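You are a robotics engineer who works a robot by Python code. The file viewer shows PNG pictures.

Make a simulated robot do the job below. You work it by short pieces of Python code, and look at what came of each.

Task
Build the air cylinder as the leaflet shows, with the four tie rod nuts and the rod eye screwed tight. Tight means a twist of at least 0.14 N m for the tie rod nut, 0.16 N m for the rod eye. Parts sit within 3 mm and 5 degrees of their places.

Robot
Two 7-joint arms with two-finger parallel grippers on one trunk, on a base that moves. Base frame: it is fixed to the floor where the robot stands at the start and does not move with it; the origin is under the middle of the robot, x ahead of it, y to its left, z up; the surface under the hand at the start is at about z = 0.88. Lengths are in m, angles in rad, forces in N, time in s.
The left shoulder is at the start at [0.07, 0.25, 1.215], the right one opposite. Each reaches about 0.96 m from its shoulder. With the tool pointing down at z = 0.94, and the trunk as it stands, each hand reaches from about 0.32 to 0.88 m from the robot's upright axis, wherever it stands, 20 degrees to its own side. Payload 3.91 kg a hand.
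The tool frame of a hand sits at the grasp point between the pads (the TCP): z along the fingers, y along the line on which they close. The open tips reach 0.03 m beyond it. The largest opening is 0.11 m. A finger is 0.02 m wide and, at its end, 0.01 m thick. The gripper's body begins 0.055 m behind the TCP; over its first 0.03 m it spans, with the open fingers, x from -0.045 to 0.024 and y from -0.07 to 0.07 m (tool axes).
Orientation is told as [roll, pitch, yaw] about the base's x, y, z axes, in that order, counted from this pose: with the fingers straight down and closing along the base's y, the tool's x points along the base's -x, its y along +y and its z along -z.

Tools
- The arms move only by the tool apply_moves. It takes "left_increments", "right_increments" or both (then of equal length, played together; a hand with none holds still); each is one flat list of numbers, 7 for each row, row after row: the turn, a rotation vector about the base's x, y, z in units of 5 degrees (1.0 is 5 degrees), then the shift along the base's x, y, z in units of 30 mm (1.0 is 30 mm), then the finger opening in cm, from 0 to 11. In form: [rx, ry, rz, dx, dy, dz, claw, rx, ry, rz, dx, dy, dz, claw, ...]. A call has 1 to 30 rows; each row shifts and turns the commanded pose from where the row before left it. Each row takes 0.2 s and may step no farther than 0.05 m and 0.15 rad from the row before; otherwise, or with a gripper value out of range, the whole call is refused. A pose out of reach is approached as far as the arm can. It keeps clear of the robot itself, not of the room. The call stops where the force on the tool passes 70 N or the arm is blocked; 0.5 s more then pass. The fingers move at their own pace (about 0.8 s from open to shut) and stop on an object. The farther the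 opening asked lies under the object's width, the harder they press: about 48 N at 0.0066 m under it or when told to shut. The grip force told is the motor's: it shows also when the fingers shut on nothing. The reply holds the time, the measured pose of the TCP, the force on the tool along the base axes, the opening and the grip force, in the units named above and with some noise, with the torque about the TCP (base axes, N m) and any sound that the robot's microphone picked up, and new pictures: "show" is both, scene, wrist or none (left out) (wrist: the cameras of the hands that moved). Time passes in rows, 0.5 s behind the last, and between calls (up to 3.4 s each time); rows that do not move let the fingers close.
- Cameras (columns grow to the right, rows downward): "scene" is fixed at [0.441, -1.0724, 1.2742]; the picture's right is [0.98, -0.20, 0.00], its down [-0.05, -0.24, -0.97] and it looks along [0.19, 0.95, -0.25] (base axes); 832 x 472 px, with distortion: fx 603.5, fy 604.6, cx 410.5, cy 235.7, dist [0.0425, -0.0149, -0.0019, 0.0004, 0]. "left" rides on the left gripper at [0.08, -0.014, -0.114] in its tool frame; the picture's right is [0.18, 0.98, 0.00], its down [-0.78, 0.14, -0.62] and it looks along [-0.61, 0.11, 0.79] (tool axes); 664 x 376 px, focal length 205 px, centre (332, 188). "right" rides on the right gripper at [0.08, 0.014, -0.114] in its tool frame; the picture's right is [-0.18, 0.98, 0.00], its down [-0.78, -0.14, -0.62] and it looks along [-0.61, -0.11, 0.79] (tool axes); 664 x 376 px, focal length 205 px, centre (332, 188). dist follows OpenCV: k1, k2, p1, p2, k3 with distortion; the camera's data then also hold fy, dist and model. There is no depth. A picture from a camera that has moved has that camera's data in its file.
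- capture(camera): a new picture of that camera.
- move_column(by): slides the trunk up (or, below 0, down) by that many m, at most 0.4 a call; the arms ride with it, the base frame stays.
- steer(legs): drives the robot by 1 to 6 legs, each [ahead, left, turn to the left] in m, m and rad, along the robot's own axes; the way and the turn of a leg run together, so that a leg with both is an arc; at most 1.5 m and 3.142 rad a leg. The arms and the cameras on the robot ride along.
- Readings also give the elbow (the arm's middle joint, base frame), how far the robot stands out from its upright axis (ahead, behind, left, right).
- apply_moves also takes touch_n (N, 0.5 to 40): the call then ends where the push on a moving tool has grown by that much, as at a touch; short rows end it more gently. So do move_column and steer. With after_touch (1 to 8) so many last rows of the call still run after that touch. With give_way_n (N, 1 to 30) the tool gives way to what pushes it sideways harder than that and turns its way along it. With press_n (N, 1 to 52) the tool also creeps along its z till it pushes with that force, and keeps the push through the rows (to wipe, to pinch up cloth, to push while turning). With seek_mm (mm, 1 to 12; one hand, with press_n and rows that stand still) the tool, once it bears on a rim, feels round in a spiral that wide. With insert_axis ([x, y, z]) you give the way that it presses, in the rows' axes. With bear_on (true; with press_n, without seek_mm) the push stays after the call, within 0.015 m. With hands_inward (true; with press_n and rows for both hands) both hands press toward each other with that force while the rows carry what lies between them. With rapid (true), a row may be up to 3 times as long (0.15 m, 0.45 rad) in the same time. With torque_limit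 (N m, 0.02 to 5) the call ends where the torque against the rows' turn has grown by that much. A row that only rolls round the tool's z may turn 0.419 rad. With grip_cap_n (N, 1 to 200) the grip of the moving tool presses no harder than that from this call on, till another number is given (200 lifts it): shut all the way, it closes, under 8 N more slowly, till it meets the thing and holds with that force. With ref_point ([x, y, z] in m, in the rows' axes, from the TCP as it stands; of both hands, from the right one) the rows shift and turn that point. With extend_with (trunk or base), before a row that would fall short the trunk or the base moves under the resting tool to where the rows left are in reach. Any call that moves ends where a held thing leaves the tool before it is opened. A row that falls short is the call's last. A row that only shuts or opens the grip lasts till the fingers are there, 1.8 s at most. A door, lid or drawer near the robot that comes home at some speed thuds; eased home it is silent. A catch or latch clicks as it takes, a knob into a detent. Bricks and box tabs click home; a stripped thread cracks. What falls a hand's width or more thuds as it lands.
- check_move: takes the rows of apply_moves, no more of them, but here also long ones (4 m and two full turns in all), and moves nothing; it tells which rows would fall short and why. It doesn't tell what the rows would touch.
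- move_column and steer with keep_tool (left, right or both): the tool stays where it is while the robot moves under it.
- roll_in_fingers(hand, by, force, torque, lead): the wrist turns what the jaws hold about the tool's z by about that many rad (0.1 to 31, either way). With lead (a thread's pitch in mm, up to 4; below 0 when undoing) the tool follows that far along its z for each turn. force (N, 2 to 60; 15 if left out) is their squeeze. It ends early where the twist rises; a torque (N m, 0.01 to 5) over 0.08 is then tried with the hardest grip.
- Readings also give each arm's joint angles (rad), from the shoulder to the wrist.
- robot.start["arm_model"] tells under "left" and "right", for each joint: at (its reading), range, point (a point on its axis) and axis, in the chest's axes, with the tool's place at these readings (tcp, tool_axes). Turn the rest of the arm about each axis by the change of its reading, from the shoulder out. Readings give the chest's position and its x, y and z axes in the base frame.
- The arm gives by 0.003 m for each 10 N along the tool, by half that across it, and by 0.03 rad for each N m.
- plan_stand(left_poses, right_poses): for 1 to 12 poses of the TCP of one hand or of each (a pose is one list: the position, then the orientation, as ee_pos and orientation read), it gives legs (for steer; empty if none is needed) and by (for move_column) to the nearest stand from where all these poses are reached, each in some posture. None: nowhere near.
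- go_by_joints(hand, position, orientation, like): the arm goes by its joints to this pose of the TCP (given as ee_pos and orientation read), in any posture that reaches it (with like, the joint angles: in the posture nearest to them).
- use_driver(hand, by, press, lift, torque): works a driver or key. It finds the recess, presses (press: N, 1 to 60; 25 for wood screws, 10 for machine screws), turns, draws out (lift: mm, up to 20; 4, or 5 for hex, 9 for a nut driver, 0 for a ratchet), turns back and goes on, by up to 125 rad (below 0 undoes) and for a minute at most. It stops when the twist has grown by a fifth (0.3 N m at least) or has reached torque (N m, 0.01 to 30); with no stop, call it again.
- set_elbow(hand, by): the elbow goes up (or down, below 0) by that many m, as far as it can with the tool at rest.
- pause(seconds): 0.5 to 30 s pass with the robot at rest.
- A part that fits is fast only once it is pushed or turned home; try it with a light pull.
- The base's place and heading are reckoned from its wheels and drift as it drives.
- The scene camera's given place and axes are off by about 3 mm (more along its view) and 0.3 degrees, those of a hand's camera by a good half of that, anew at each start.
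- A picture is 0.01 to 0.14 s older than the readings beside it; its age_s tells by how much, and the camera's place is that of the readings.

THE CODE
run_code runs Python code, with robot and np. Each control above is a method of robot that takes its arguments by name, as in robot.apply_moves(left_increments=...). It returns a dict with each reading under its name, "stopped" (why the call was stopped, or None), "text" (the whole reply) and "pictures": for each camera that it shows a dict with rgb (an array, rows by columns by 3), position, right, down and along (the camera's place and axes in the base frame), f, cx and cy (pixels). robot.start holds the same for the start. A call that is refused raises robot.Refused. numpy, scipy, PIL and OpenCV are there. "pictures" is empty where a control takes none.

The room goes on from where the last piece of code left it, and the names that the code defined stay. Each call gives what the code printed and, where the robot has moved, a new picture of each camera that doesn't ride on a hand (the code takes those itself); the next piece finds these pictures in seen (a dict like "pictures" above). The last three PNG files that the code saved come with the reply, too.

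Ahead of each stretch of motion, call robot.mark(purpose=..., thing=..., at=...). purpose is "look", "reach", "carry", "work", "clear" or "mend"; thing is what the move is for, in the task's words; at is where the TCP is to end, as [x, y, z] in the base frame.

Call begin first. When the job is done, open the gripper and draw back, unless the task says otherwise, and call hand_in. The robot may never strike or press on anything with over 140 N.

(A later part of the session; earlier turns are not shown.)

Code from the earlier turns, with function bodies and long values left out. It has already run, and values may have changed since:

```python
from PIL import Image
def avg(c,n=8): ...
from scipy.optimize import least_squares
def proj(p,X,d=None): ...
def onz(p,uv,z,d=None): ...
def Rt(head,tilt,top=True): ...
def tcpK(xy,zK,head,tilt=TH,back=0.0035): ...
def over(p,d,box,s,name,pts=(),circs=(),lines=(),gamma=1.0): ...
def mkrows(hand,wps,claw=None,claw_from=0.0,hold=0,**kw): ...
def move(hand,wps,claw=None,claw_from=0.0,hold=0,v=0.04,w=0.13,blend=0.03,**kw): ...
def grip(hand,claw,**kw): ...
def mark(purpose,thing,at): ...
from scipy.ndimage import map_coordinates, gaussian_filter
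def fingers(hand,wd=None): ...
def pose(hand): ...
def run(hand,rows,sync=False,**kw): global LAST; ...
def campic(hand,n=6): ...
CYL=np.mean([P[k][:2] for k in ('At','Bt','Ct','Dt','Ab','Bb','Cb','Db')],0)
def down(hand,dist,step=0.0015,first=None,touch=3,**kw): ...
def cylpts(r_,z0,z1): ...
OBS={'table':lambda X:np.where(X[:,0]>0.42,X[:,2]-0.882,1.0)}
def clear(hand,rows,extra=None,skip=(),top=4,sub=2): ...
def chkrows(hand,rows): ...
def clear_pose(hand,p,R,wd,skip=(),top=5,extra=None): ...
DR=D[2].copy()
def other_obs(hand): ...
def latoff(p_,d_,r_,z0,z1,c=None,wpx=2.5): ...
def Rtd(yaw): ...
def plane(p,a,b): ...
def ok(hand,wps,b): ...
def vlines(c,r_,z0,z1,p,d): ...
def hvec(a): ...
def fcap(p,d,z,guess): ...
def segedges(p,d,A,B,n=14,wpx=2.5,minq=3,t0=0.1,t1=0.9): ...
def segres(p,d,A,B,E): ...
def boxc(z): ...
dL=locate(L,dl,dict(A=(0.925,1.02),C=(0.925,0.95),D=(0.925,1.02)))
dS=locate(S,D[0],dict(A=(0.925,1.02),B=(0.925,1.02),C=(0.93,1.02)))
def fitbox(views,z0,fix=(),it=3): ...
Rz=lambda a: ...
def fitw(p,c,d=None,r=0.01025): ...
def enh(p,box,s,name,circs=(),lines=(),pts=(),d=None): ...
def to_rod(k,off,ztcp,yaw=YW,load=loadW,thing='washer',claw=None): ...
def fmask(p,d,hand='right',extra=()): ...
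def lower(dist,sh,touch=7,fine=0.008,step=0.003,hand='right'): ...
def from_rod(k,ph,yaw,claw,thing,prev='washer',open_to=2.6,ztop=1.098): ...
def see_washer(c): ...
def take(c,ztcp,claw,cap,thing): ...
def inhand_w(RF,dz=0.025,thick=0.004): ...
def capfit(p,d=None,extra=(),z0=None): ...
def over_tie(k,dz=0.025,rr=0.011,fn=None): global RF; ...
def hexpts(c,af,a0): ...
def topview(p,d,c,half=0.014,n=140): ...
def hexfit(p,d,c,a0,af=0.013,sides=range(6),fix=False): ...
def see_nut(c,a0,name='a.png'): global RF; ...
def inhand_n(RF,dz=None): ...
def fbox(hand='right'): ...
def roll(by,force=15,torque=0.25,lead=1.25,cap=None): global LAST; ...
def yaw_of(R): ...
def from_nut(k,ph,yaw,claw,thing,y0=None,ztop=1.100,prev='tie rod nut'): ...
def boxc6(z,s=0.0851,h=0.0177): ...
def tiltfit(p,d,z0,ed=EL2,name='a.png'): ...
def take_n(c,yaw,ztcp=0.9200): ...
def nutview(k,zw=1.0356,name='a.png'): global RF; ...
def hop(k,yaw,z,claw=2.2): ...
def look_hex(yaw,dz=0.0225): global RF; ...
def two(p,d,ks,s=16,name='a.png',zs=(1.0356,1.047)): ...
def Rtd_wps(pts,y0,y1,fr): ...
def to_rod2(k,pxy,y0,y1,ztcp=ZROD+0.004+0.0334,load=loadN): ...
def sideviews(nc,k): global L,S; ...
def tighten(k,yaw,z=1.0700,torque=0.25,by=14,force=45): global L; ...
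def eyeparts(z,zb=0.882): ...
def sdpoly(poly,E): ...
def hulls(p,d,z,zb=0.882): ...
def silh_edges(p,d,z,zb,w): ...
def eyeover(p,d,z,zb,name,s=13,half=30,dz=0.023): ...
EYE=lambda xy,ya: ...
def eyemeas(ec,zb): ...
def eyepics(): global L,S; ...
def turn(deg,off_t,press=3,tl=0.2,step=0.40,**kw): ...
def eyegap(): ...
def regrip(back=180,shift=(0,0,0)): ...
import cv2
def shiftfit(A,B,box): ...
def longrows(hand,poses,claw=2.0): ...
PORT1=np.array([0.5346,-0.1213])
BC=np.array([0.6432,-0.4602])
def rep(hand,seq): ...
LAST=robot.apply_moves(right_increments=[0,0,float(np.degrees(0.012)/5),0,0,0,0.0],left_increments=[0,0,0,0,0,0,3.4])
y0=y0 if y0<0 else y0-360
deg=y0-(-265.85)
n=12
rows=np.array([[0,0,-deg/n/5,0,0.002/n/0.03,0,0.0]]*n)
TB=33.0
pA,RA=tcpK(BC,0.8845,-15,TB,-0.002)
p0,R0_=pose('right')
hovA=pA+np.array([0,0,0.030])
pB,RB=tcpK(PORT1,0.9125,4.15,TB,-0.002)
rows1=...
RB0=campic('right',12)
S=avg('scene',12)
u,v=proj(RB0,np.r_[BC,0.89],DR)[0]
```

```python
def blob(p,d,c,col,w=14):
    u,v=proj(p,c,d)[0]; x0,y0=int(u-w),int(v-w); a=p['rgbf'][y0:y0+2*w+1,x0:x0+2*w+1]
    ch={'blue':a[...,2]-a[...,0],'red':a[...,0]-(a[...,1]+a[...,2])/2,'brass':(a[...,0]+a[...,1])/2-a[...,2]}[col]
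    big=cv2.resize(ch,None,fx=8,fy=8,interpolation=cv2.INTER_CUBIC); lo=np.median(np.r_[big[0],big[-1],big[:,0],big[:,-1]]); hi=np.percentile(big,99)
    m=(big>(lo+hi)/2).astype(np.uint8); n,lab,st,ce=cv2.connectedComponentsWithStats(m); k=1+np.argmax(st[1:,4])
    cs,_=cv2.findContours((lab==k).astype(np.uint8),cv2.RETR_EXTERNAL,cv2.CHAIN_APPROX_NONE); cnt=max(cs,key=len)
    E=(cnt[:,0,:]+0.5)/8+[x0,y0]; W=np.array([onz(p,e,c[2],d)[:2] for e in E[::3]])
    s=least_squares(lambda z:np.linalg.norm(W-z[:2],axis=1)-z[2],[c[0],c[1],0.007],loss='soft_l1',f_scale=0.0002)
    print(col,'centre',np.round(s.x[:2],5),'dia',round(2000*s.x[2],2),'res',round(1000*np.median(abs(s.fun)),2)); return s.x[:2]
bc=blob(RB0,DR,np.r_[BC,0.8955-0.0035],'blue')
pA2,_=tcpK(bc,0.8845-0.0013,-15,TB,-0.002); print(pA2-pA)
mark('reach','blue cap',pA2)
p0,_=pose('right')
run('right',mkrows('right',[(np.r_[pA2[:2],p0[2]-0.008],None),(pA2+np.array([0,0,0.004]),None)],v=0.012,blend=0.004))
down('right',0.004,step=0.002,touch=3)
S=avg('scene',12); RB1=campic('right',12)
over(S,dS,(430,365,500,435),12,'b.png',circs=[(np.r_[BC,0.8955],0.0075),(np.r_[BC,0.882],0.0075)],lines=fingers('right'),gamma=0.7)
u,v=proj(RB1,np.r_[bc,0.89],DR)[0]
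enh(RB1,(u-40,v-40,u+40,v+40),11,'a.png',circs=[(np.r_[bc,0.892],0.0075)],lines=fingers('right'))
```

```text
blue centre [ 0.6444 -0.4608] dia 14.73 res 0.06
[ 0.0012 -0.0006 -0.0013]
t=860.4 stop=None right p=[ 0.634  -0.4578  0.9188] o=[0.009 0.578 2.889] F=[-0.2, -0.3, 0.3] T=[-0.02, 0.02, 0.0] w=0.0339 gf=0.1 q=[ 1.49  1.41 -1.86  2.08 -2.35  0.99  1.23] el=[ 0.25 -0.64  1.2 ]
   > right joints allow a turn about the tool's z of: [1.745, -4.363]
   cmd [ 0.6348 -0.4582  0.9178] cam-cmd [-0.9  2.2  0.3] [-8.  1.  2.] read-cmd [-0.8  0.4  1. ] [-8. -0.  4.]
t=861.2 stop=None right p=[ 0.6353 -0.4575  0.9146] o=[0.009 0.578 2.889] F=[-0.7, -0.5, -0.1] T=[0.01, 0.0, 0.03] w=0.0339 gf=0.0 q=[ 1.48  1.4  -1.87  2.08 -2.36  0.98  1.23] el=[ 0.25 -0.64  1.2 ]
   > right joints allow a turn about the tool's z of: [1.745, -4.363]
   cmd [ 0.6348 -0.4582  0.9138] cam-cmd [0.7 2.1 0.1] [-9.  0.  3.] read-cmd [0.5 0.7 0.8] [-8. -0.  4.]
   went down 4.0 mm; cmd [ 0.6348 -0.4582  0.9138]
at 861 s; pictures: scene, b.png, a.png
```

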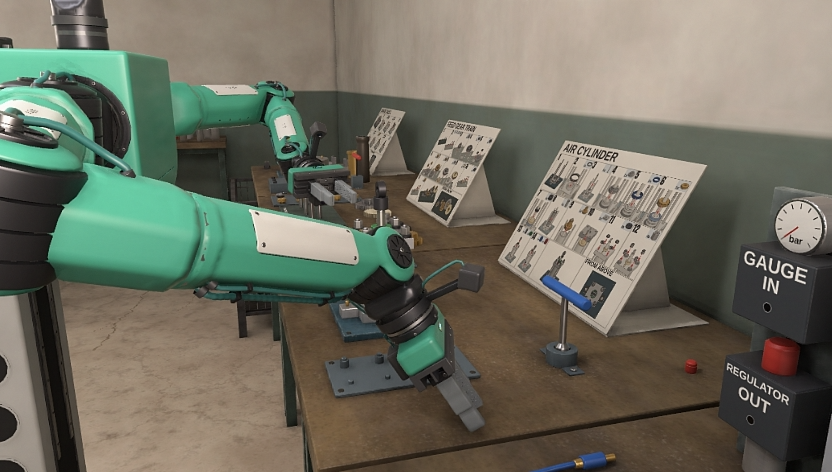

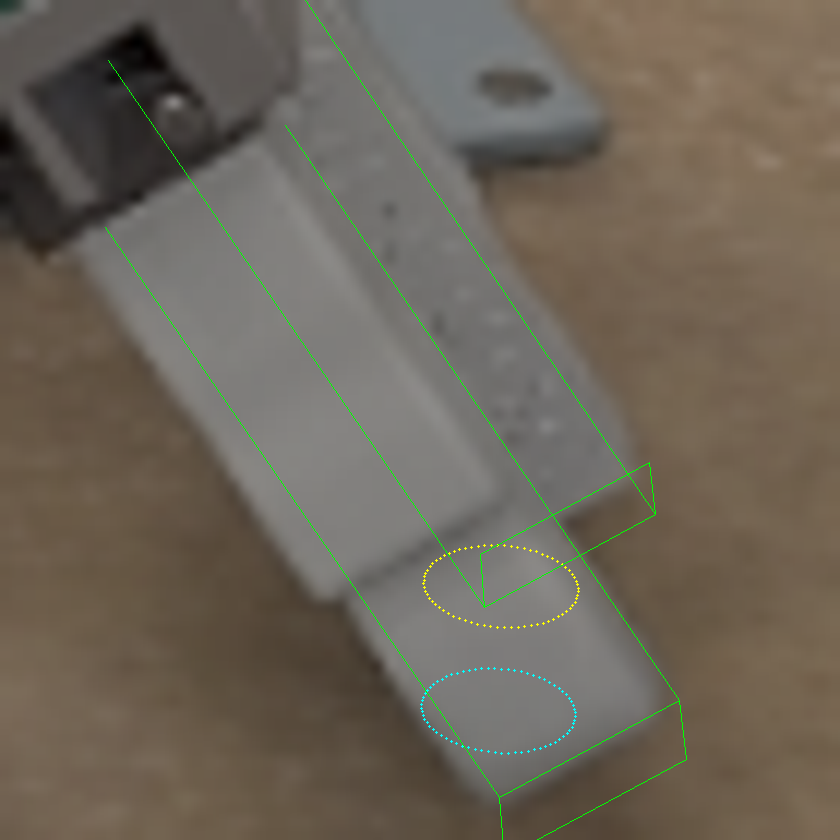

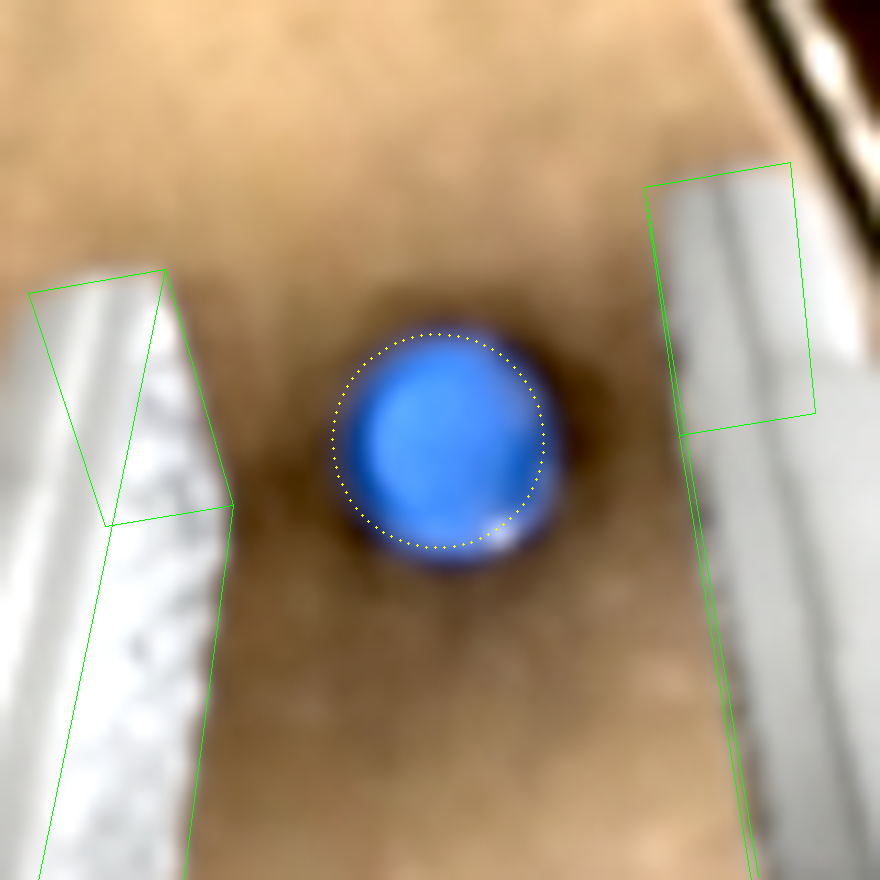

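```python
grip('right',0.0,grip_cap_n=32)
RB2=campic('right',12); pG,RG=pose('right')
bc2=blob(RB2,DR,np.r_[bc,0.892],'blue')
capT=RG.T@(np.r_[bc2,0.882]-pG); print('cap bottom in tool',capT)
hB=np.array([np.cos(np.radians(4.15)),np.sin(np.radians(4.15)),0]); RB=Rt(4.15,TB)
def tcp_for(bottom,R,cT): return np.array(bottom)-R@cT
preB=tcp_for(np.r_[PORT1,0.9235]-hB*0.016,RB,capT); print(preB)
wps=[(pG+np.array([0,0.003,0.05]),RG),(np.array([0.595,-0.33,0.99]),Rt(-14,TB)),(np.array([0.525,-0.205,0.975]),Rt(-14,TB)),(preB+np.array([0,-0.01,0.008]),Rt(0,TB)),(preB,RB)]
rows2=mkrows('right',wps,v=0.03,w=0.1,blend=0.025)
load=capT+(cylpts(0.0075,0,0.014)@RG)
clear('right',rows2[2:] if False else rows2,extra=load,skip=('table',),top=6); chkrows('right',rows2)
u,v=proj(RB2,np.r_[bc2,0.89],DR)[0]
enh(RB2,(u-30,v-30,u+30,v+30),13,'a.png',circs=[(np.r_[bc2,0.892],0.0074)],lines=fingers('right'))
```

```text
t=862.5 stop=None right p=[ 0.635  -0.4572  0.915 ] o=[0.01  0.575 2.888] F=[0.4, -0.6, 1.3] T=[0.01, -0.01, 0.0] w=0.0139 gf=28.5 q=[ 1.48  1.4  -1.86  2.08 -2.35  0.98  1.23] el=[ 0.25 -0.64  1.2 ]
   > right joints allow a turn about the tool's z of: [1.745, -4.363]
   cmd [ 0.6348 -0.4582  0.9138] cam-cmd [ 0.4  2.2 -0.3] [-4.  3.  4.] read-cmd [0.2 1.  1.2] [-8.  3.  3.]
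blue centre [ 0.6449 -0.4608] dia 13.5 res 0.48
cap bottom in tool [-0.0086 -0.0001  0.0323]
[ 0.5083 -0.1233  0.9553]
clearance: [(('palm', 'frontcap'), np.float64(9.2), 10), (('palm', 'washA'), np.float64(11.4), 10), (('load', 'portblock'), np.float64(13.5), 15), (('palm', 'nutA'), np.float64(13.9), 10), (('tip', 'portblock'), np.float64(15.7), 15), (('palm', 'tieA'), np.float64(17.7), 10)] of 16
right hand would fall short: row 12 (row 12: joint 4 at its end (1 is at the shoulder); short by 0.01 m and 0.017 rad; another posture of the arm reaches the last pose; with extend_with the robot looks for a place from which the rows are in reach)
at 863 s; pictures: scene, a.png
```

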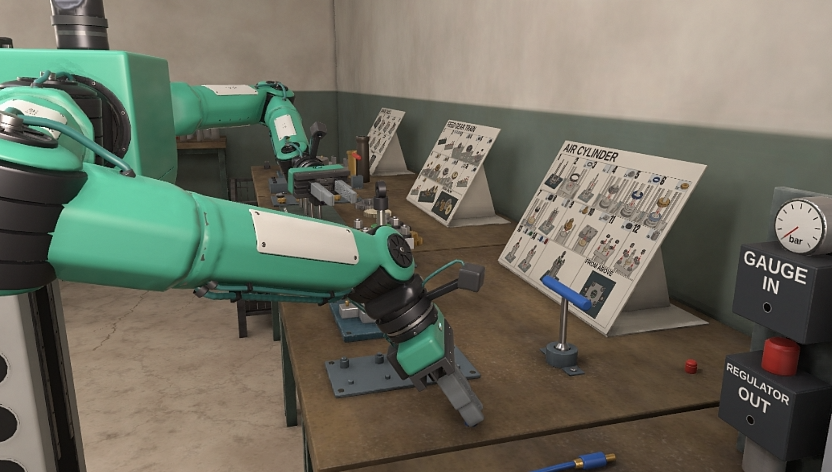

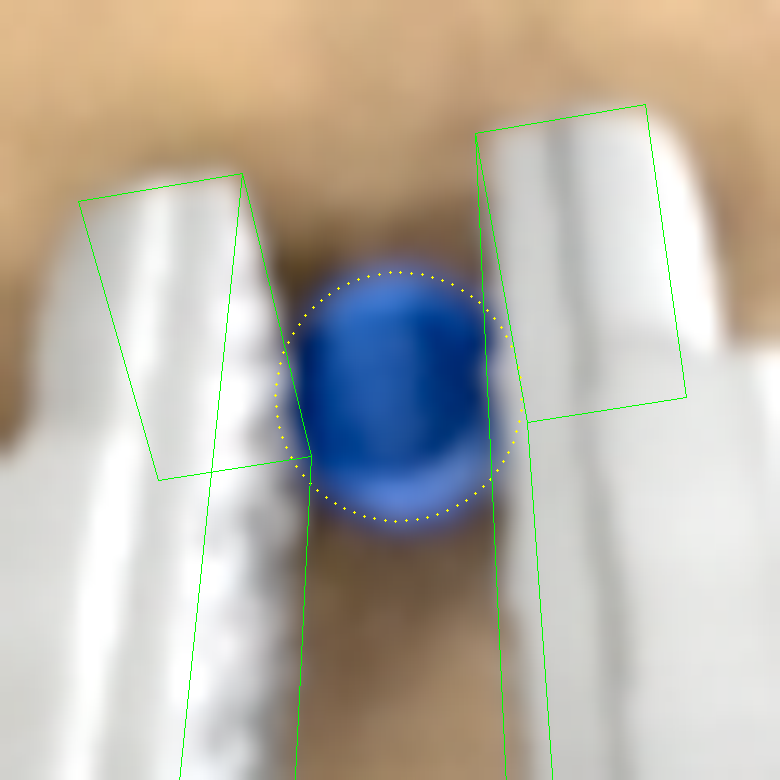

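```python
HB=-4.0; hB=np.array([np.cos(np.radians(HB)),np.sin(np.radians(HB)),0]); RB=Rt(HB,TB)
preB=tcp_for(np.r_[PORT1,0.9235]-hB*0.016,RB,capT); print(preB)
wps=[(pG+np.array([0,0.003,0.045]),RG),(np.array([0.595,-0.34,0.975]),Rt(-15,TB)),(np.array([0.516,-0.215,0.962]),Rt(-15,TB)),(preB+np.array([0,-0.025,0.004]),Rt(-9,TB)),(preB,RB)]
rows2=mkrows('right',wps,v=0.03,w=0.1,blend=0.025)
clear('right',rows2,extra=load,skip=('table',),top=6); chkrows('right',rows2)
print(clear_pose('right',tcp_for(np.r_[PORT1,0.910],RB,capT),RB,0.02,skip=('table',),top=6))
print(clear_pose('right',tcp_for(np.r_[PORT1,0.923],RB,capT),RB,0.014,skip=('table',),top=6))
```

```text
[ 0.5082 -0.1195  0.9553]
clearance: [(('load', 'portblock'), np.float64(13.5), 15), (('tip', 'portblock'), np.float64(15.2), 15), (('palm', 'frontcap'), np.float64(16.3), 10), (('palm', 'washA'), np.float64(22.1), 10), (('tip', 'tieA'), np.float64(23.3), 13), (('palm', 'nutA'), np.float64(24.5), 10)] of 16
right hand would fall short: row 11, 12 (row 11: joint 4 at its end (1 is at the shoulder); short by 0.01 m and 0.0 rad; another posture of the arm reaches the last pose; with extend_with the robot looks for a place from which the rows are in reach)
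[(1.2, 'tip', 'portblock'), (9.6, 'tip', 'rearcap'), (13.2, 'tip', 'tieC'), (15.3, 'tip', 'tieA'), (18.7, 'tip', 'baseplate'), (19.9, 'tip', 'tube')]
[(14.2, 'tip', 'portblock'), (15.8, 'tip', 'tieC'), (16.5, 'tip', 'tieA'), (19.9, 'tip', 'tube'), (20.6, 'tip', 'rearcap'), (21.3, 'finger', 'tieC')]
at 863 s; pictures: scene
```

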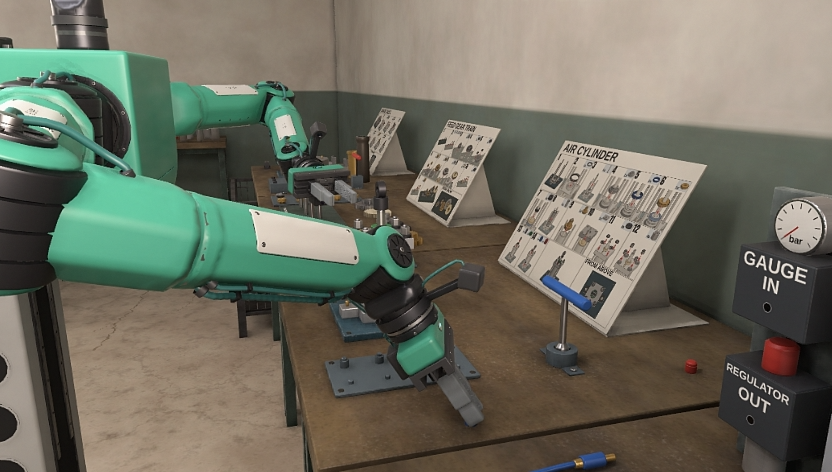

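```python
res=[]
for x1,z1,h1,t1,h2,t2 in [(0.516,0.958,-15,28,-9,30),(0.516,0.958,-25,30,-16,31),(0.520,0.955,-25,33,-18,33),(0.514,0.955,-20,27,-12,29),(0.52,0.95,-15,29,-10,31),(0.522,0.95,-10,30,-8,31)]:
    wps=[(pG+np.array([0,0.003,0.045]),RG),(np.array([0.595,-0.34,0.975]),Rt(-15,TB)),(np.array([x1,-0.215,z1]),Rt(h1,t1)),(preB+np.array([0.004,-0.03,0.001]),Rt(h2,t2)),(preB,RB)]
    r_=mkrows('right',wps,v=0.03,w=0.1,blend=0.025); res.append(r_)
    print(x1,z1,h1,t1,h2,t2); clear('right',r_,extra=load,skip=('table',),top=5); chkrows('right',r_)
```

```text
0.516 0.958 -15 28 -9 30
clearance: [(('load', 'portblock'), np.float64(13.5), 15), (('palm', 'frontcap'), np.float64(14.8), 10), (('tip', 'portblock'), np.float64(15.1), 14), (('palm', 'washA'), np.float64(20.2), 10), (('tip', 'tieA'), np.float64(22.0), 13)] of 16
every row is in reach
0.516 0.958 -25 30 -16 31
clearance: [(('palm', 'frontcap'), np.float64(7.7), 10), (('load', 'portblock'), np.float64(13.5), 16), (('palm', 'washA'), np.float64(13.8), 10), (('tip', 'portblock'), np.float64(15.0), 15), (('palm', 'nutA'), np.float64(16.1), 10)] of 17
every row is in reach
0.52 0.955 -25 33 -18 33
clearance: [(('palm', 'frontcap'), np.float64(6.2), 10), (('load', 'portblock'), np.float64(13.5), 16), (('palm', 'washA'), np.float64(13.7), 10), (('tip', 'portblock'), np.float64(15.0), 15), (('palm', 'tieA'), np.float64(15.7), 10)] of 17
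every row is in reach
0.514 0.955 -20 27 -12 29
clearance: [(('palm', 'frontcap'), np.float64(11.4), 10), (('load', 'portblock'), np.float64(13.4), 15), (('tip', 'portblock'), np.float64(15.0), 14), (('palm', 'washA'), np.float64(17.3), 11), (('palm', 'nutA'), np.float64(19.5), 11)] of 17
every row is in reach
0.52 0.95 -15 29 -10 31
clearance: [(('palm', 'frontcap'), np.float64(12.3), 10), (('load', 'portblock'), np.float64(13.5), 15), (('tip', 'portblock'), np.float64(15.0), 14), (('palm', 'washA'), np.float64(20.5), 10), (('tip', 'tieA'), np.float64(21.0), 13)] of 16
every row is in reach
0.522 0.95 -10 30 -8 31
clearance: [(('load', 'portblock'), np.float64(13.5), 15), (('palm', 'frontcap'), np.float64(14.8), 10), (('tip', 'portblock'), np.float64(15.0), 13), (('tip', 'tieA'), np.float64(20.7), 13), (('palm', 'washA'), np.float64(23.4), 10)] of 16
every row is in reach
at 863 s; pictures: scene
```

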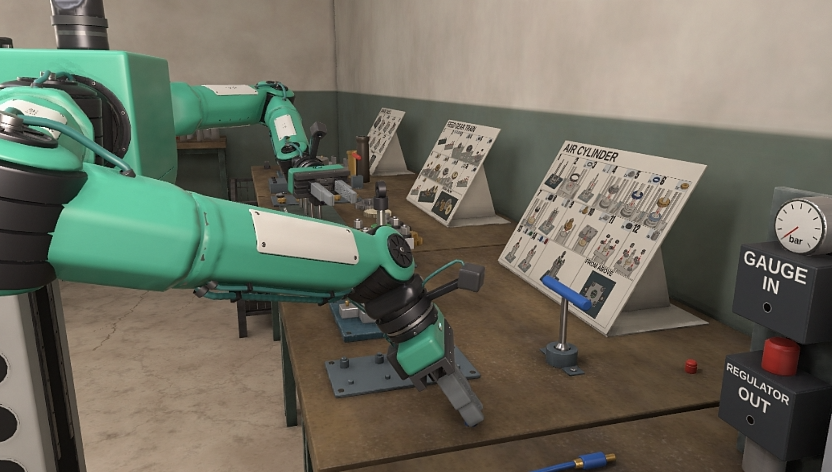

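```python
wps=[(pG+np.array([0,0.003,0.045]),RG),(np.array([0.59,-0.34,0.975]),Rt(-15,TB)),(np.array([0.516,-0.225,0.957]),Rt(-13,28)),(preB+np.array([0.004,-0.03,0.001]),Rt(-9,30)),(preB,RB)]
rows2=mkrows('right',wps,v=0.025,w=0.1,blend=0.025)
clear('right',rows2,extra=load,skip=('table',),top=4)
t=robot.check_move(right_increments=[float(x) for x in rows2.ravel()])['text']; print(t)
if 'every row' in t:
    mark('carry','blue cap',tcp_for(np.r_[PORT1,0.910],RB,capT))
    run('right',rows2)
    RB3=campic('right',16); S=avg('scene',16); L=campic('left',12)
    p,R=pose('right'); cb=p+R@capT; ct=cb+np.array([0,0,0.010])
    u,v=proj(RB3,(ct+np.r_[PORT1,0.918])/2,DR)[0]
    enh(RB3,(u-35,v-35,u+35,v+35),13,'a.png',circs=[(ct,0.0074),(np.r_[PORT1,0.918],0.003)])
    over(S,dS,(315,275,375,330),15,'b.png',circs=[(cb,0.0074),(np.r_[PORT1,0.918],0.003)],lines=fingers('right'),gamma=0.7)
    u,v=proj(L,np.r_[PORT1,0.925],dL)[0]
    over(L,dL,(u-25,v-25,u+25,v+25),16,'c.png',circs=[(cb,0.0074),(np.r_[PORT1,0.918],0.003)],gamma=0.7)
```

```text
clearance: [(('load', 'portblock'), np.float64(13.5), 18), (('tip', 'portblock'), np.float64(15.1), 17), (('palm', 'frontcap'), np.float64(20.3), 12), (('tip', 'tieA'), np.float64(21.8), 15)] of 19
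every row is in reach
t=867.4 stop=None right p=[ 0.5061 -0.1176  0.9563] o=[0.006 0.575 3.072] F=[0.4, -0.4, 0.2] T=[-0.02, 0.01, -0.01] w=0.0139 gf=28.6 q=[ 1.46  0.61 -1.83  2.49 -2.41  1.69  1.98] el=[ 0.5  -0.47  1.17]
   > right joints allow a turn about the tool's z of: [1.396, -5.585]
   cmd [ 0.5082 -0.1195  0.9553] cam-cmd [-0.7  1.5  0.3] [-2.  4.  2.] read-cmd [-2.1  1.9  1. ] [-5.  1. -3.]
at 867 s; pictures: scene, a.png, b.png, c.png
```

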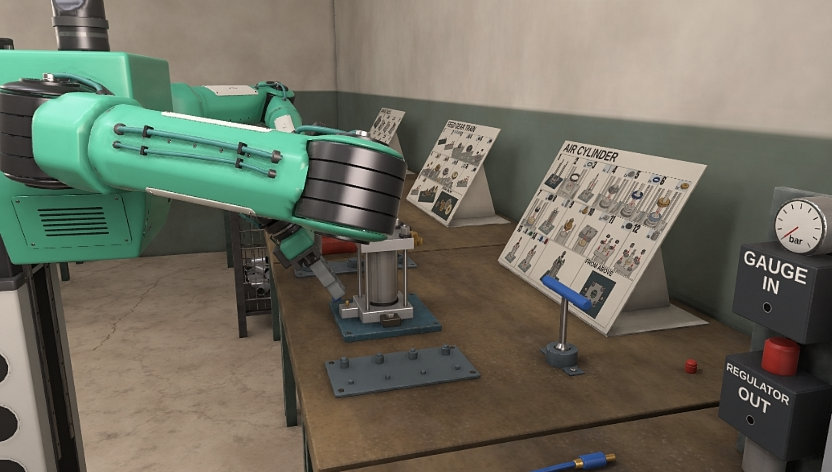

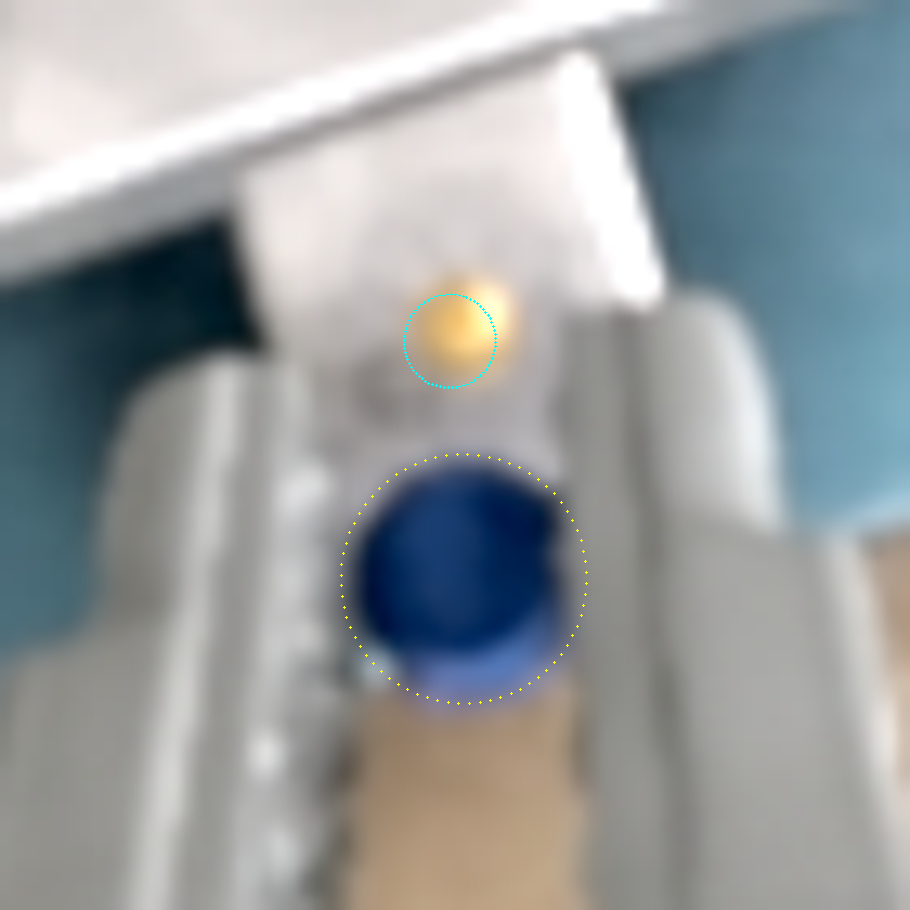

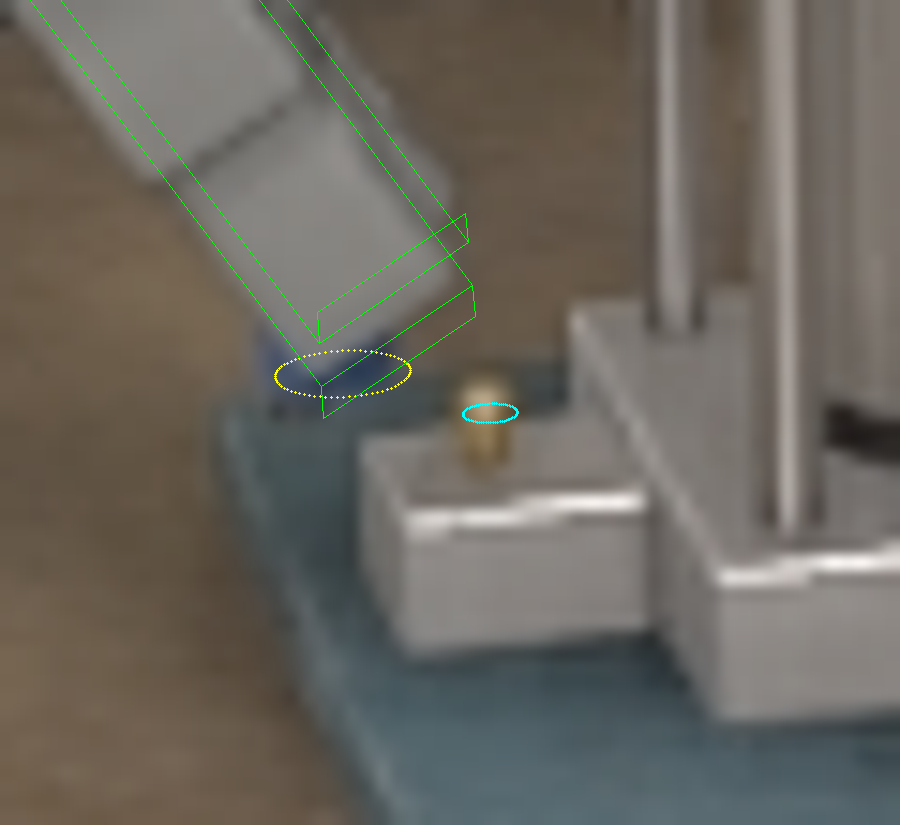

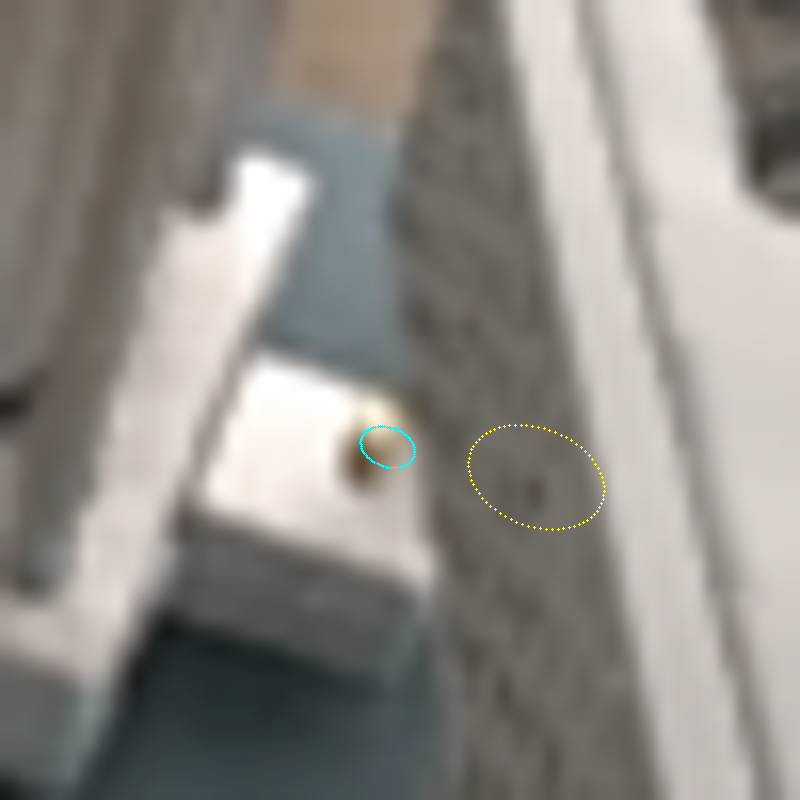

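```python
pb=blob(RB3,DR,np.r_[PORT1+[0.0005,-0.0008],0.9195],'brass',w=7)
p,R=pose('right'); cb=p+R@capT; print('cap axis',cb)
# cap's front/back edges along the heading in the hand camera
def prof(p_,d_,a,b,ch,n=200):
    X=np.linspace(a,b,n); uv=proj(p_,X,d_); A=p_['rgbf']
    im={'blue':(A[...,2]-A[...,0]),'red':A[...,0]-(A[...,1]+A[...,2])/2,'brass':(A[...,0]+A[...,1])/2-A[...,2],'g':A.mean(2),'r':A[...,0],'b':A[...,2],'gr':A[...,1]}[ch]
    return map_coordinates(im,[uv[:,1]-0.5,uv[:,0]-0.5],order=3)
ct=cb+np.array([0,0,0.010]); sv=np.linspace(-12,12,25)
for ch in ('blue','r'): print(ch,np.round(prof(RB3,DR,ct-hB*0.012,ct+hB*0.012,ch,25)))
pp_=np.r_[pb,0.9195]; lat=np.array([-hB[1],hB[0],0])
for ch in ('brass','b','r'):
    print(ch,'along',np.round(prof(RB3,DR,pp_-hB*0.006,pp_+hB*0.006,ch,13))); print(ch,'lat  ',np.round(prof(RB3,DR,pp_-lat*0.006,pp_+lat*0.006,ch,13)))
# scene: x of cap and port
ex=np.array([1,0,0.])
print('scene cap',np.round(prof(S,dS,cb+[0,0,0.003]-ex*0.012,cb+[0,0,0.003]+ex*0.012,'blue',25)))
for z in (0.919,0.916): print('scene port',np.round(prof(S,dS,np.r_[PORT1,z]-ex*0.006,np.r_[PORT1,z]+ex*0.006,'brass',13)))
u,v=proj(RB3,(ct+pp_)/2,DR)[0]
over(RB3,DR,(u-25,v-25,u+25,v+25),18,'a.png',circs=[(ct,0.0074),(pp_,0.003)])
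```

```text
brass centre [ 0.535  -0.1227] dia 5.29 res 0.08
cap axis [ 0.5186 -0.1202  0.9235]
blue [-24. -23. -23. -19.  -5.  20.  38.  40.  33.  28.  28.  29.  29.  29.  30.  30.  30.  28.  22.  11.   2.  -1.  -2.  -5. -12.]
r [74. 73. 71. 68. 61. 46. 38. 28. 12. 10. 12. 13. 13. 13. 13. 14. 14. 15. 23. 44. 65. 66. 64. 63. 69.]
brass along [-0.  2.  9. 22. 38. 50. 55. 51. 38. 20.  7.  3.  2.]
brass lat   [ 0.  1.  6. 22. 43. 56. 55. 49. 39. 25. 12.  5.  2.]
b along [70. 69. 68. 61. 53. 60. 54. 52. 57. 68. 84. 92. 93.]
b lat   [74. 78. 75. 74. 84. 76. 54. 48. 48. 53. 65. 68. 70.]
r along [ 70.  72.  81.  89. 101. 122. 122. 116. 105.  94.  95.  97.  97.]
r lat   [ 75.  80.  84. 104. 139. 146. 122. 108.  97.  85.  80.  75.  74.]
scene cap [-28. -20.  -7.   8.  19.  23.  20.  12.   6.   2.   1.   3.   7.  11.  14.  16.  14.   8.  -1. -11. -18. -22. -24. -24. -24.]
scene port [ 1.  8. 19. 31. 42. 48. 47. 39. 27. 15.  6.  1. -1.]
scene port [ 8. 14. 22. 33. 42. 47. 46. 39. 29. 19. 11.  7.  6.]
at 867 s; pictures: a.png
```

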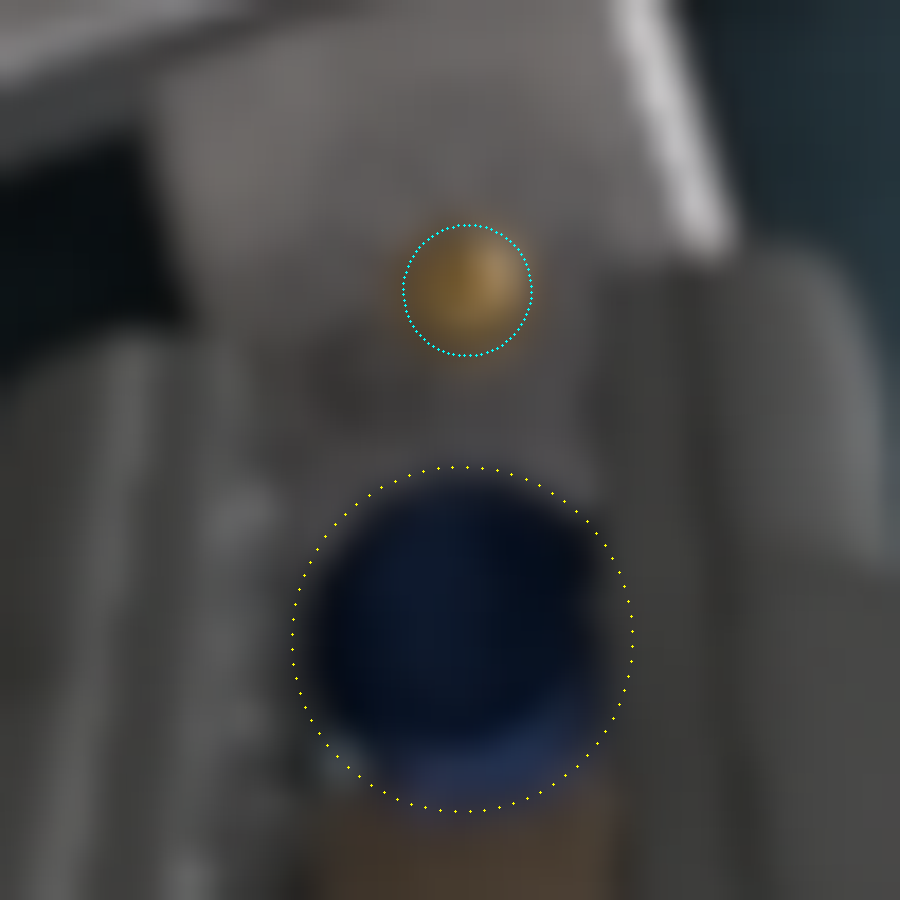

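```python
def planeshift(A,B,pts,z):
    # xy shift of the true camera of B against its commanded place, relative to A, from a patch of the plane z
    X=np.c_[pts,np.full(len(pts),z)]
    ga,gb=gaussian_filter(A['rgbf'].mean(2),0.6),gaussian_filter(B['rgbf'].mean(2),0.6)
    smp=lambda g,p_,Y:(lambda uv:map_coordinates(g,[uv[:,1]-0.5,uv[:,0]-0.5],order=3))(proj(p_,Y,DR))
    a=np.log(smp(ga,A,X)+8)
    def f(s):
        b=np.log(smp(gb,B,X-np.r_[s[:2]*1e-3,0])+8); return b+s[2]-a
    r=least_squares(f,[0.05,0.05,0.0],loss='soft_l1',f_scale=0.05); return r.x[:2],np.median(abs(r.fun))
from scipy.ndimage import gaussian_filter
p,R=pose('right'); tgt=p+np.array([0.0169,-0.0025,0.0])
move('right',[(tgt,None)],v=0.008)
RB4=campic('right',16); S=avg('scene',16)
p,R=pose('right'); cb=p+R@capT
gx,gy=np.meshgrid(np.arange(0.552,0.575,0.0007),np.arange(-0.175,-0.07,0.0007))
print('scene cap',np.round(prof(S,dS,cb+[0,0,0.003]-ex*0.012,cb+[0,0,0.003]+ex*0.012,'blue',25)),cb)
u,v=proj(RB4,cb,DR)[0]
a=enh(RB3,(u-70,v-70,u+70,v+50),6,None); b=enh(RB4,(u-70,v-70,u+70,v+50),6,None)
im=Image.new('RGB',(a.width*2,a.height)); im.paste(a,(0,0)); im.paste(b,(a.width,0)); im.save('a.png')
over(S,dS,(325,280,370,325),20,'b.png',gamma=0.7)
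```

```text
t=868.5 stop=None right p=[ 0.5244 -0.1221  0.956 ] o=[0.004 0.573 3.076] F=[0.7, -0.2, 0.2] T=[-0.02, 0.03, -0.01] w=0.0139 gf=28.5 q=[ 1.48  0.63 -1.84  2.45 -2.4   1.64  1.94] el=[ 0.5  -0.47  1.18]
   > right joints allow a turn about the tool's z of: [1.571, -5.585]
   cmd [ 0.5251 -0.122   0.9553] cam-cmd [-0.1  1.9 -0.8] [-2.  4.  0.] read-cmd [-0.7 -0.1  0.7] [-3.  3.  2.]
scene cap [-23. -17.  -7.   7.  19.  25.  22.  15.   6.   1.  -2.  -2.  -0.   2.   5.   8.   9.   7.   3.  -3.  -7.  -9. -10. -11. -12.] [ 0.5355 -0.1227  0.9235]
at 869 s; pictures: scene, a.png, b.png
```

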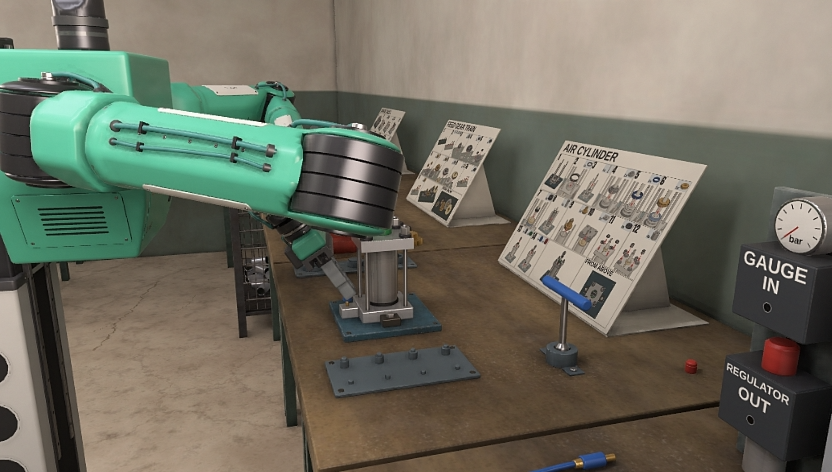

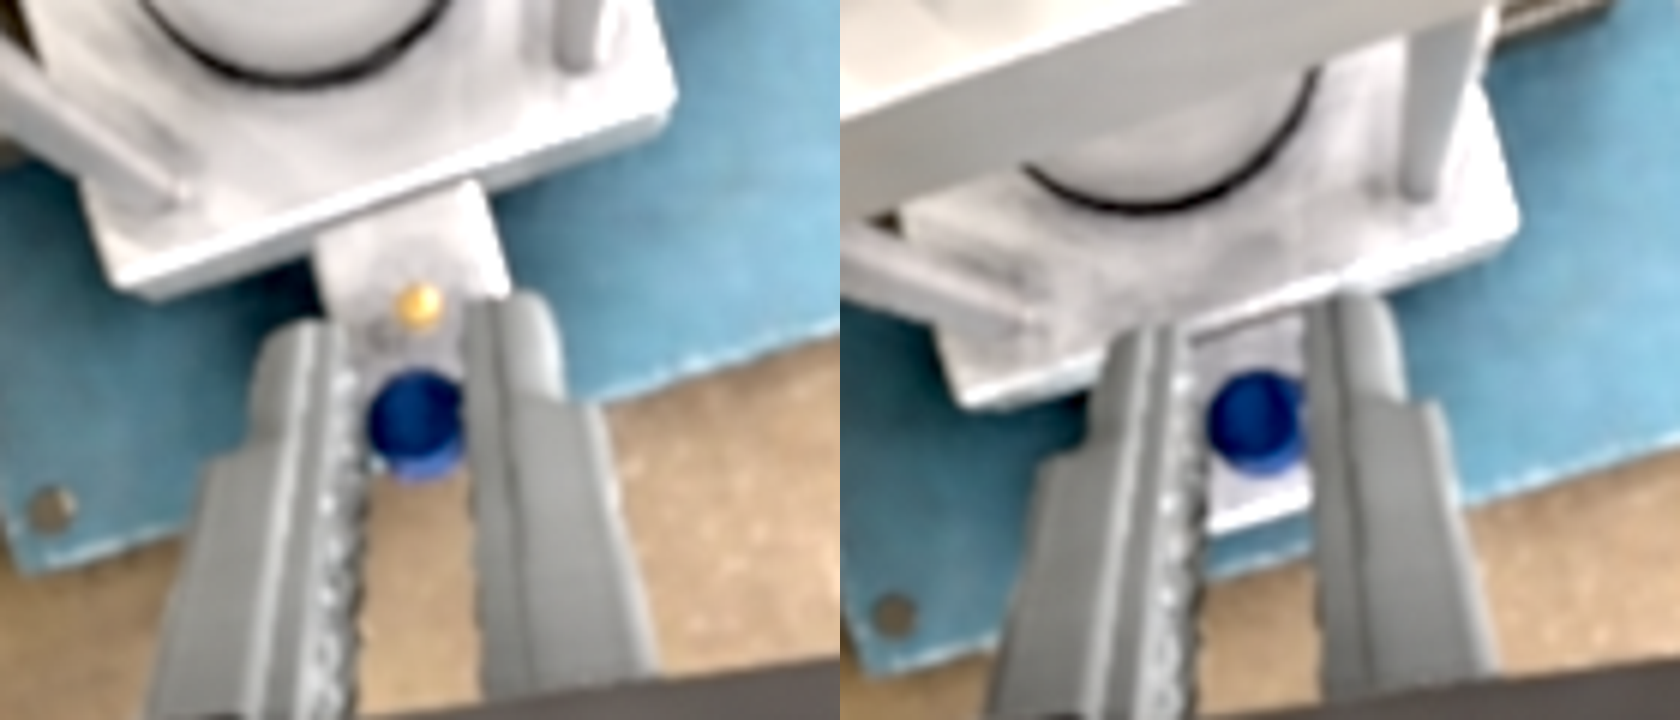

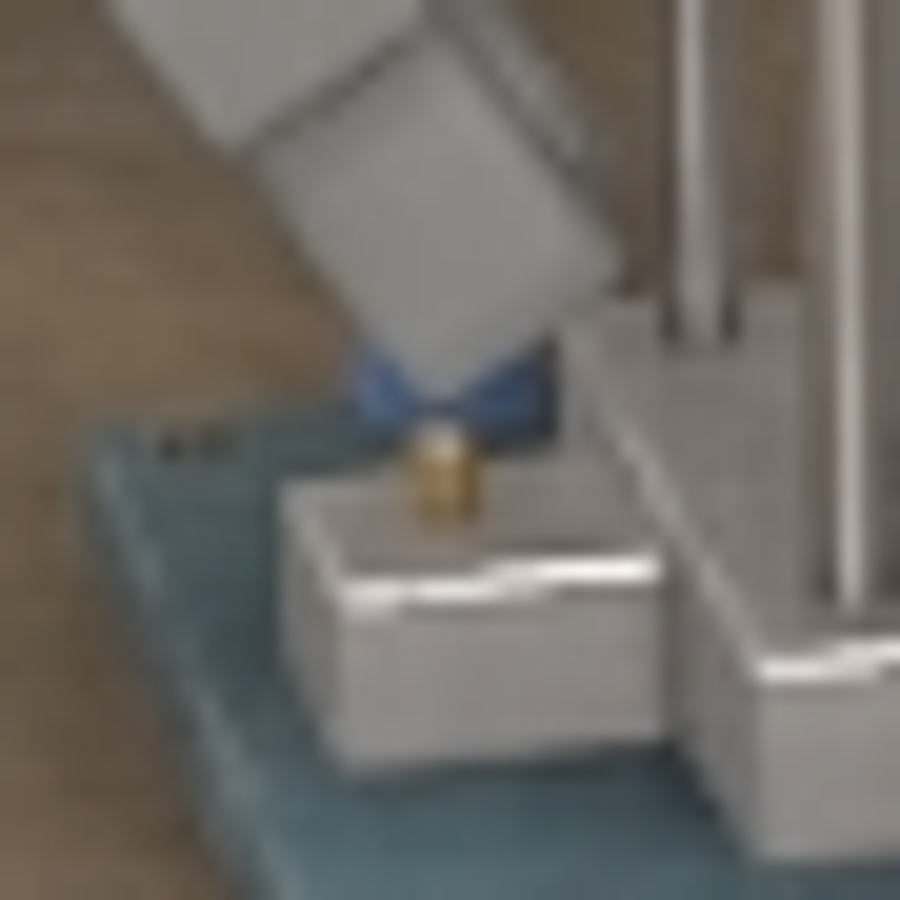

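```python
ca,sa=np.cos(np.radians(4.15)),np.sin(np.radians(4.15))
def loc(u,v): return np.c_[CYL[0]+ca*u.ravel()-sa*v.ravel(),CYL[1]+sa*u.ravel()+ca*v.ravel()]
u1,v1=np.meshgrid(np.arange(-0.0445,-0.037,0.0004),np.arange(-0.047,-0.030,0.0004))
u2,v2=np.meshgrid(np.arange(-0.0445,-0.037,0.0004),np.arange(0.030,0.047,0.0004))
u3,v3=np.meshgrid(np.arange(-0.030,-0.012,0.0004),np.arange(-0.02,0.015,0.0004))
for nm,pts in (('near corner',loc(u1,v1)),('far corner',loc(u2,v2)),('tube seal',loc(u3,v3))): print(nm,planeshift(RB3,RB4,pts,0.912))
```

```text
near corner (array([ 0.5578, -0.6485]), np.float64(0.03849985582779425))
far corner (array([ 0.4395, -1.0818]), np.float64(0.06244263045051124))
tube seal (array([ 0.8725, -0.986 ]), np.float64(0.02734604212671421))
at 869 s; pictures: none, as the robot has not moved
```

```python
p,R=pose('right'); mark('work','blue cap',p+np.array([0,0,-0.0135]))
down('right',0.017,step=0.001,first=[-0.0005,0.0007,0],touch=9)
print([l for l in LAST['text'].split('\n') if 'heard' in l or 'stopp' in l or 'mean' in l])
S=avg('scene',16); RB5=campic('right',12)
over(S,dS,(325,280,370,325),20,'b.png',gamma=0.7)
p,R=pose('right'); cb=p+R@capT; print(cb); u,v=proj(RB5,cb,DR)[0]
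enh(RB5,(u-35,v-35,u+35,v+35),12,'a.png',circs=[(cb+[0,0,0.01],0.0074)])
```

```text
t=872.2 stop=stopped in row 16 (right hand): the force on the tool changed by as much as was asked; the commanded pose now lies on the row's line, as far along as the tool got right p=[ 0.5238 -0.1191  0.9466] o=[0.    0.579 3.075] F=[0.3, 2.0, 0.3] T=[-0.01, -0.01, 0.01] w=0.0139 gf=29.0 q=[ 1.46  0.63 -1.85  2.45 -2.44  1.64  1.95] el=[ 0.5  -0.47  1.17]
   > right joints allow a turn about the tool's z of: [1.745, -5.585]
   > stopped in row 16 (right hand): the force on the tool changed by as much as was asked; the commanded pose now lies on the row's line, as far along as the tool got
   cmd [ 0.5246 -0.1213  0.9383] cam-cmd [-0.6  0.7  8.1] [-0. -1.  2.] read-cmd [-0.8  2.2  8.3] [-0. -3.  3.]
   resynced [ 0.5239 -0.1199  0.9465]
   went down 8.8 mm; cmd [ 0.5246 -0.1213  0.9465]
["stopped in row 16 (right hand): the force on the tool changed by as much as was asked; the commanded pose now lies on the row's line, as far along as the tool got"]
[ 0.535  -0.122   0.9147]
at 872 s; pictures: scene, b.png, a.png
```

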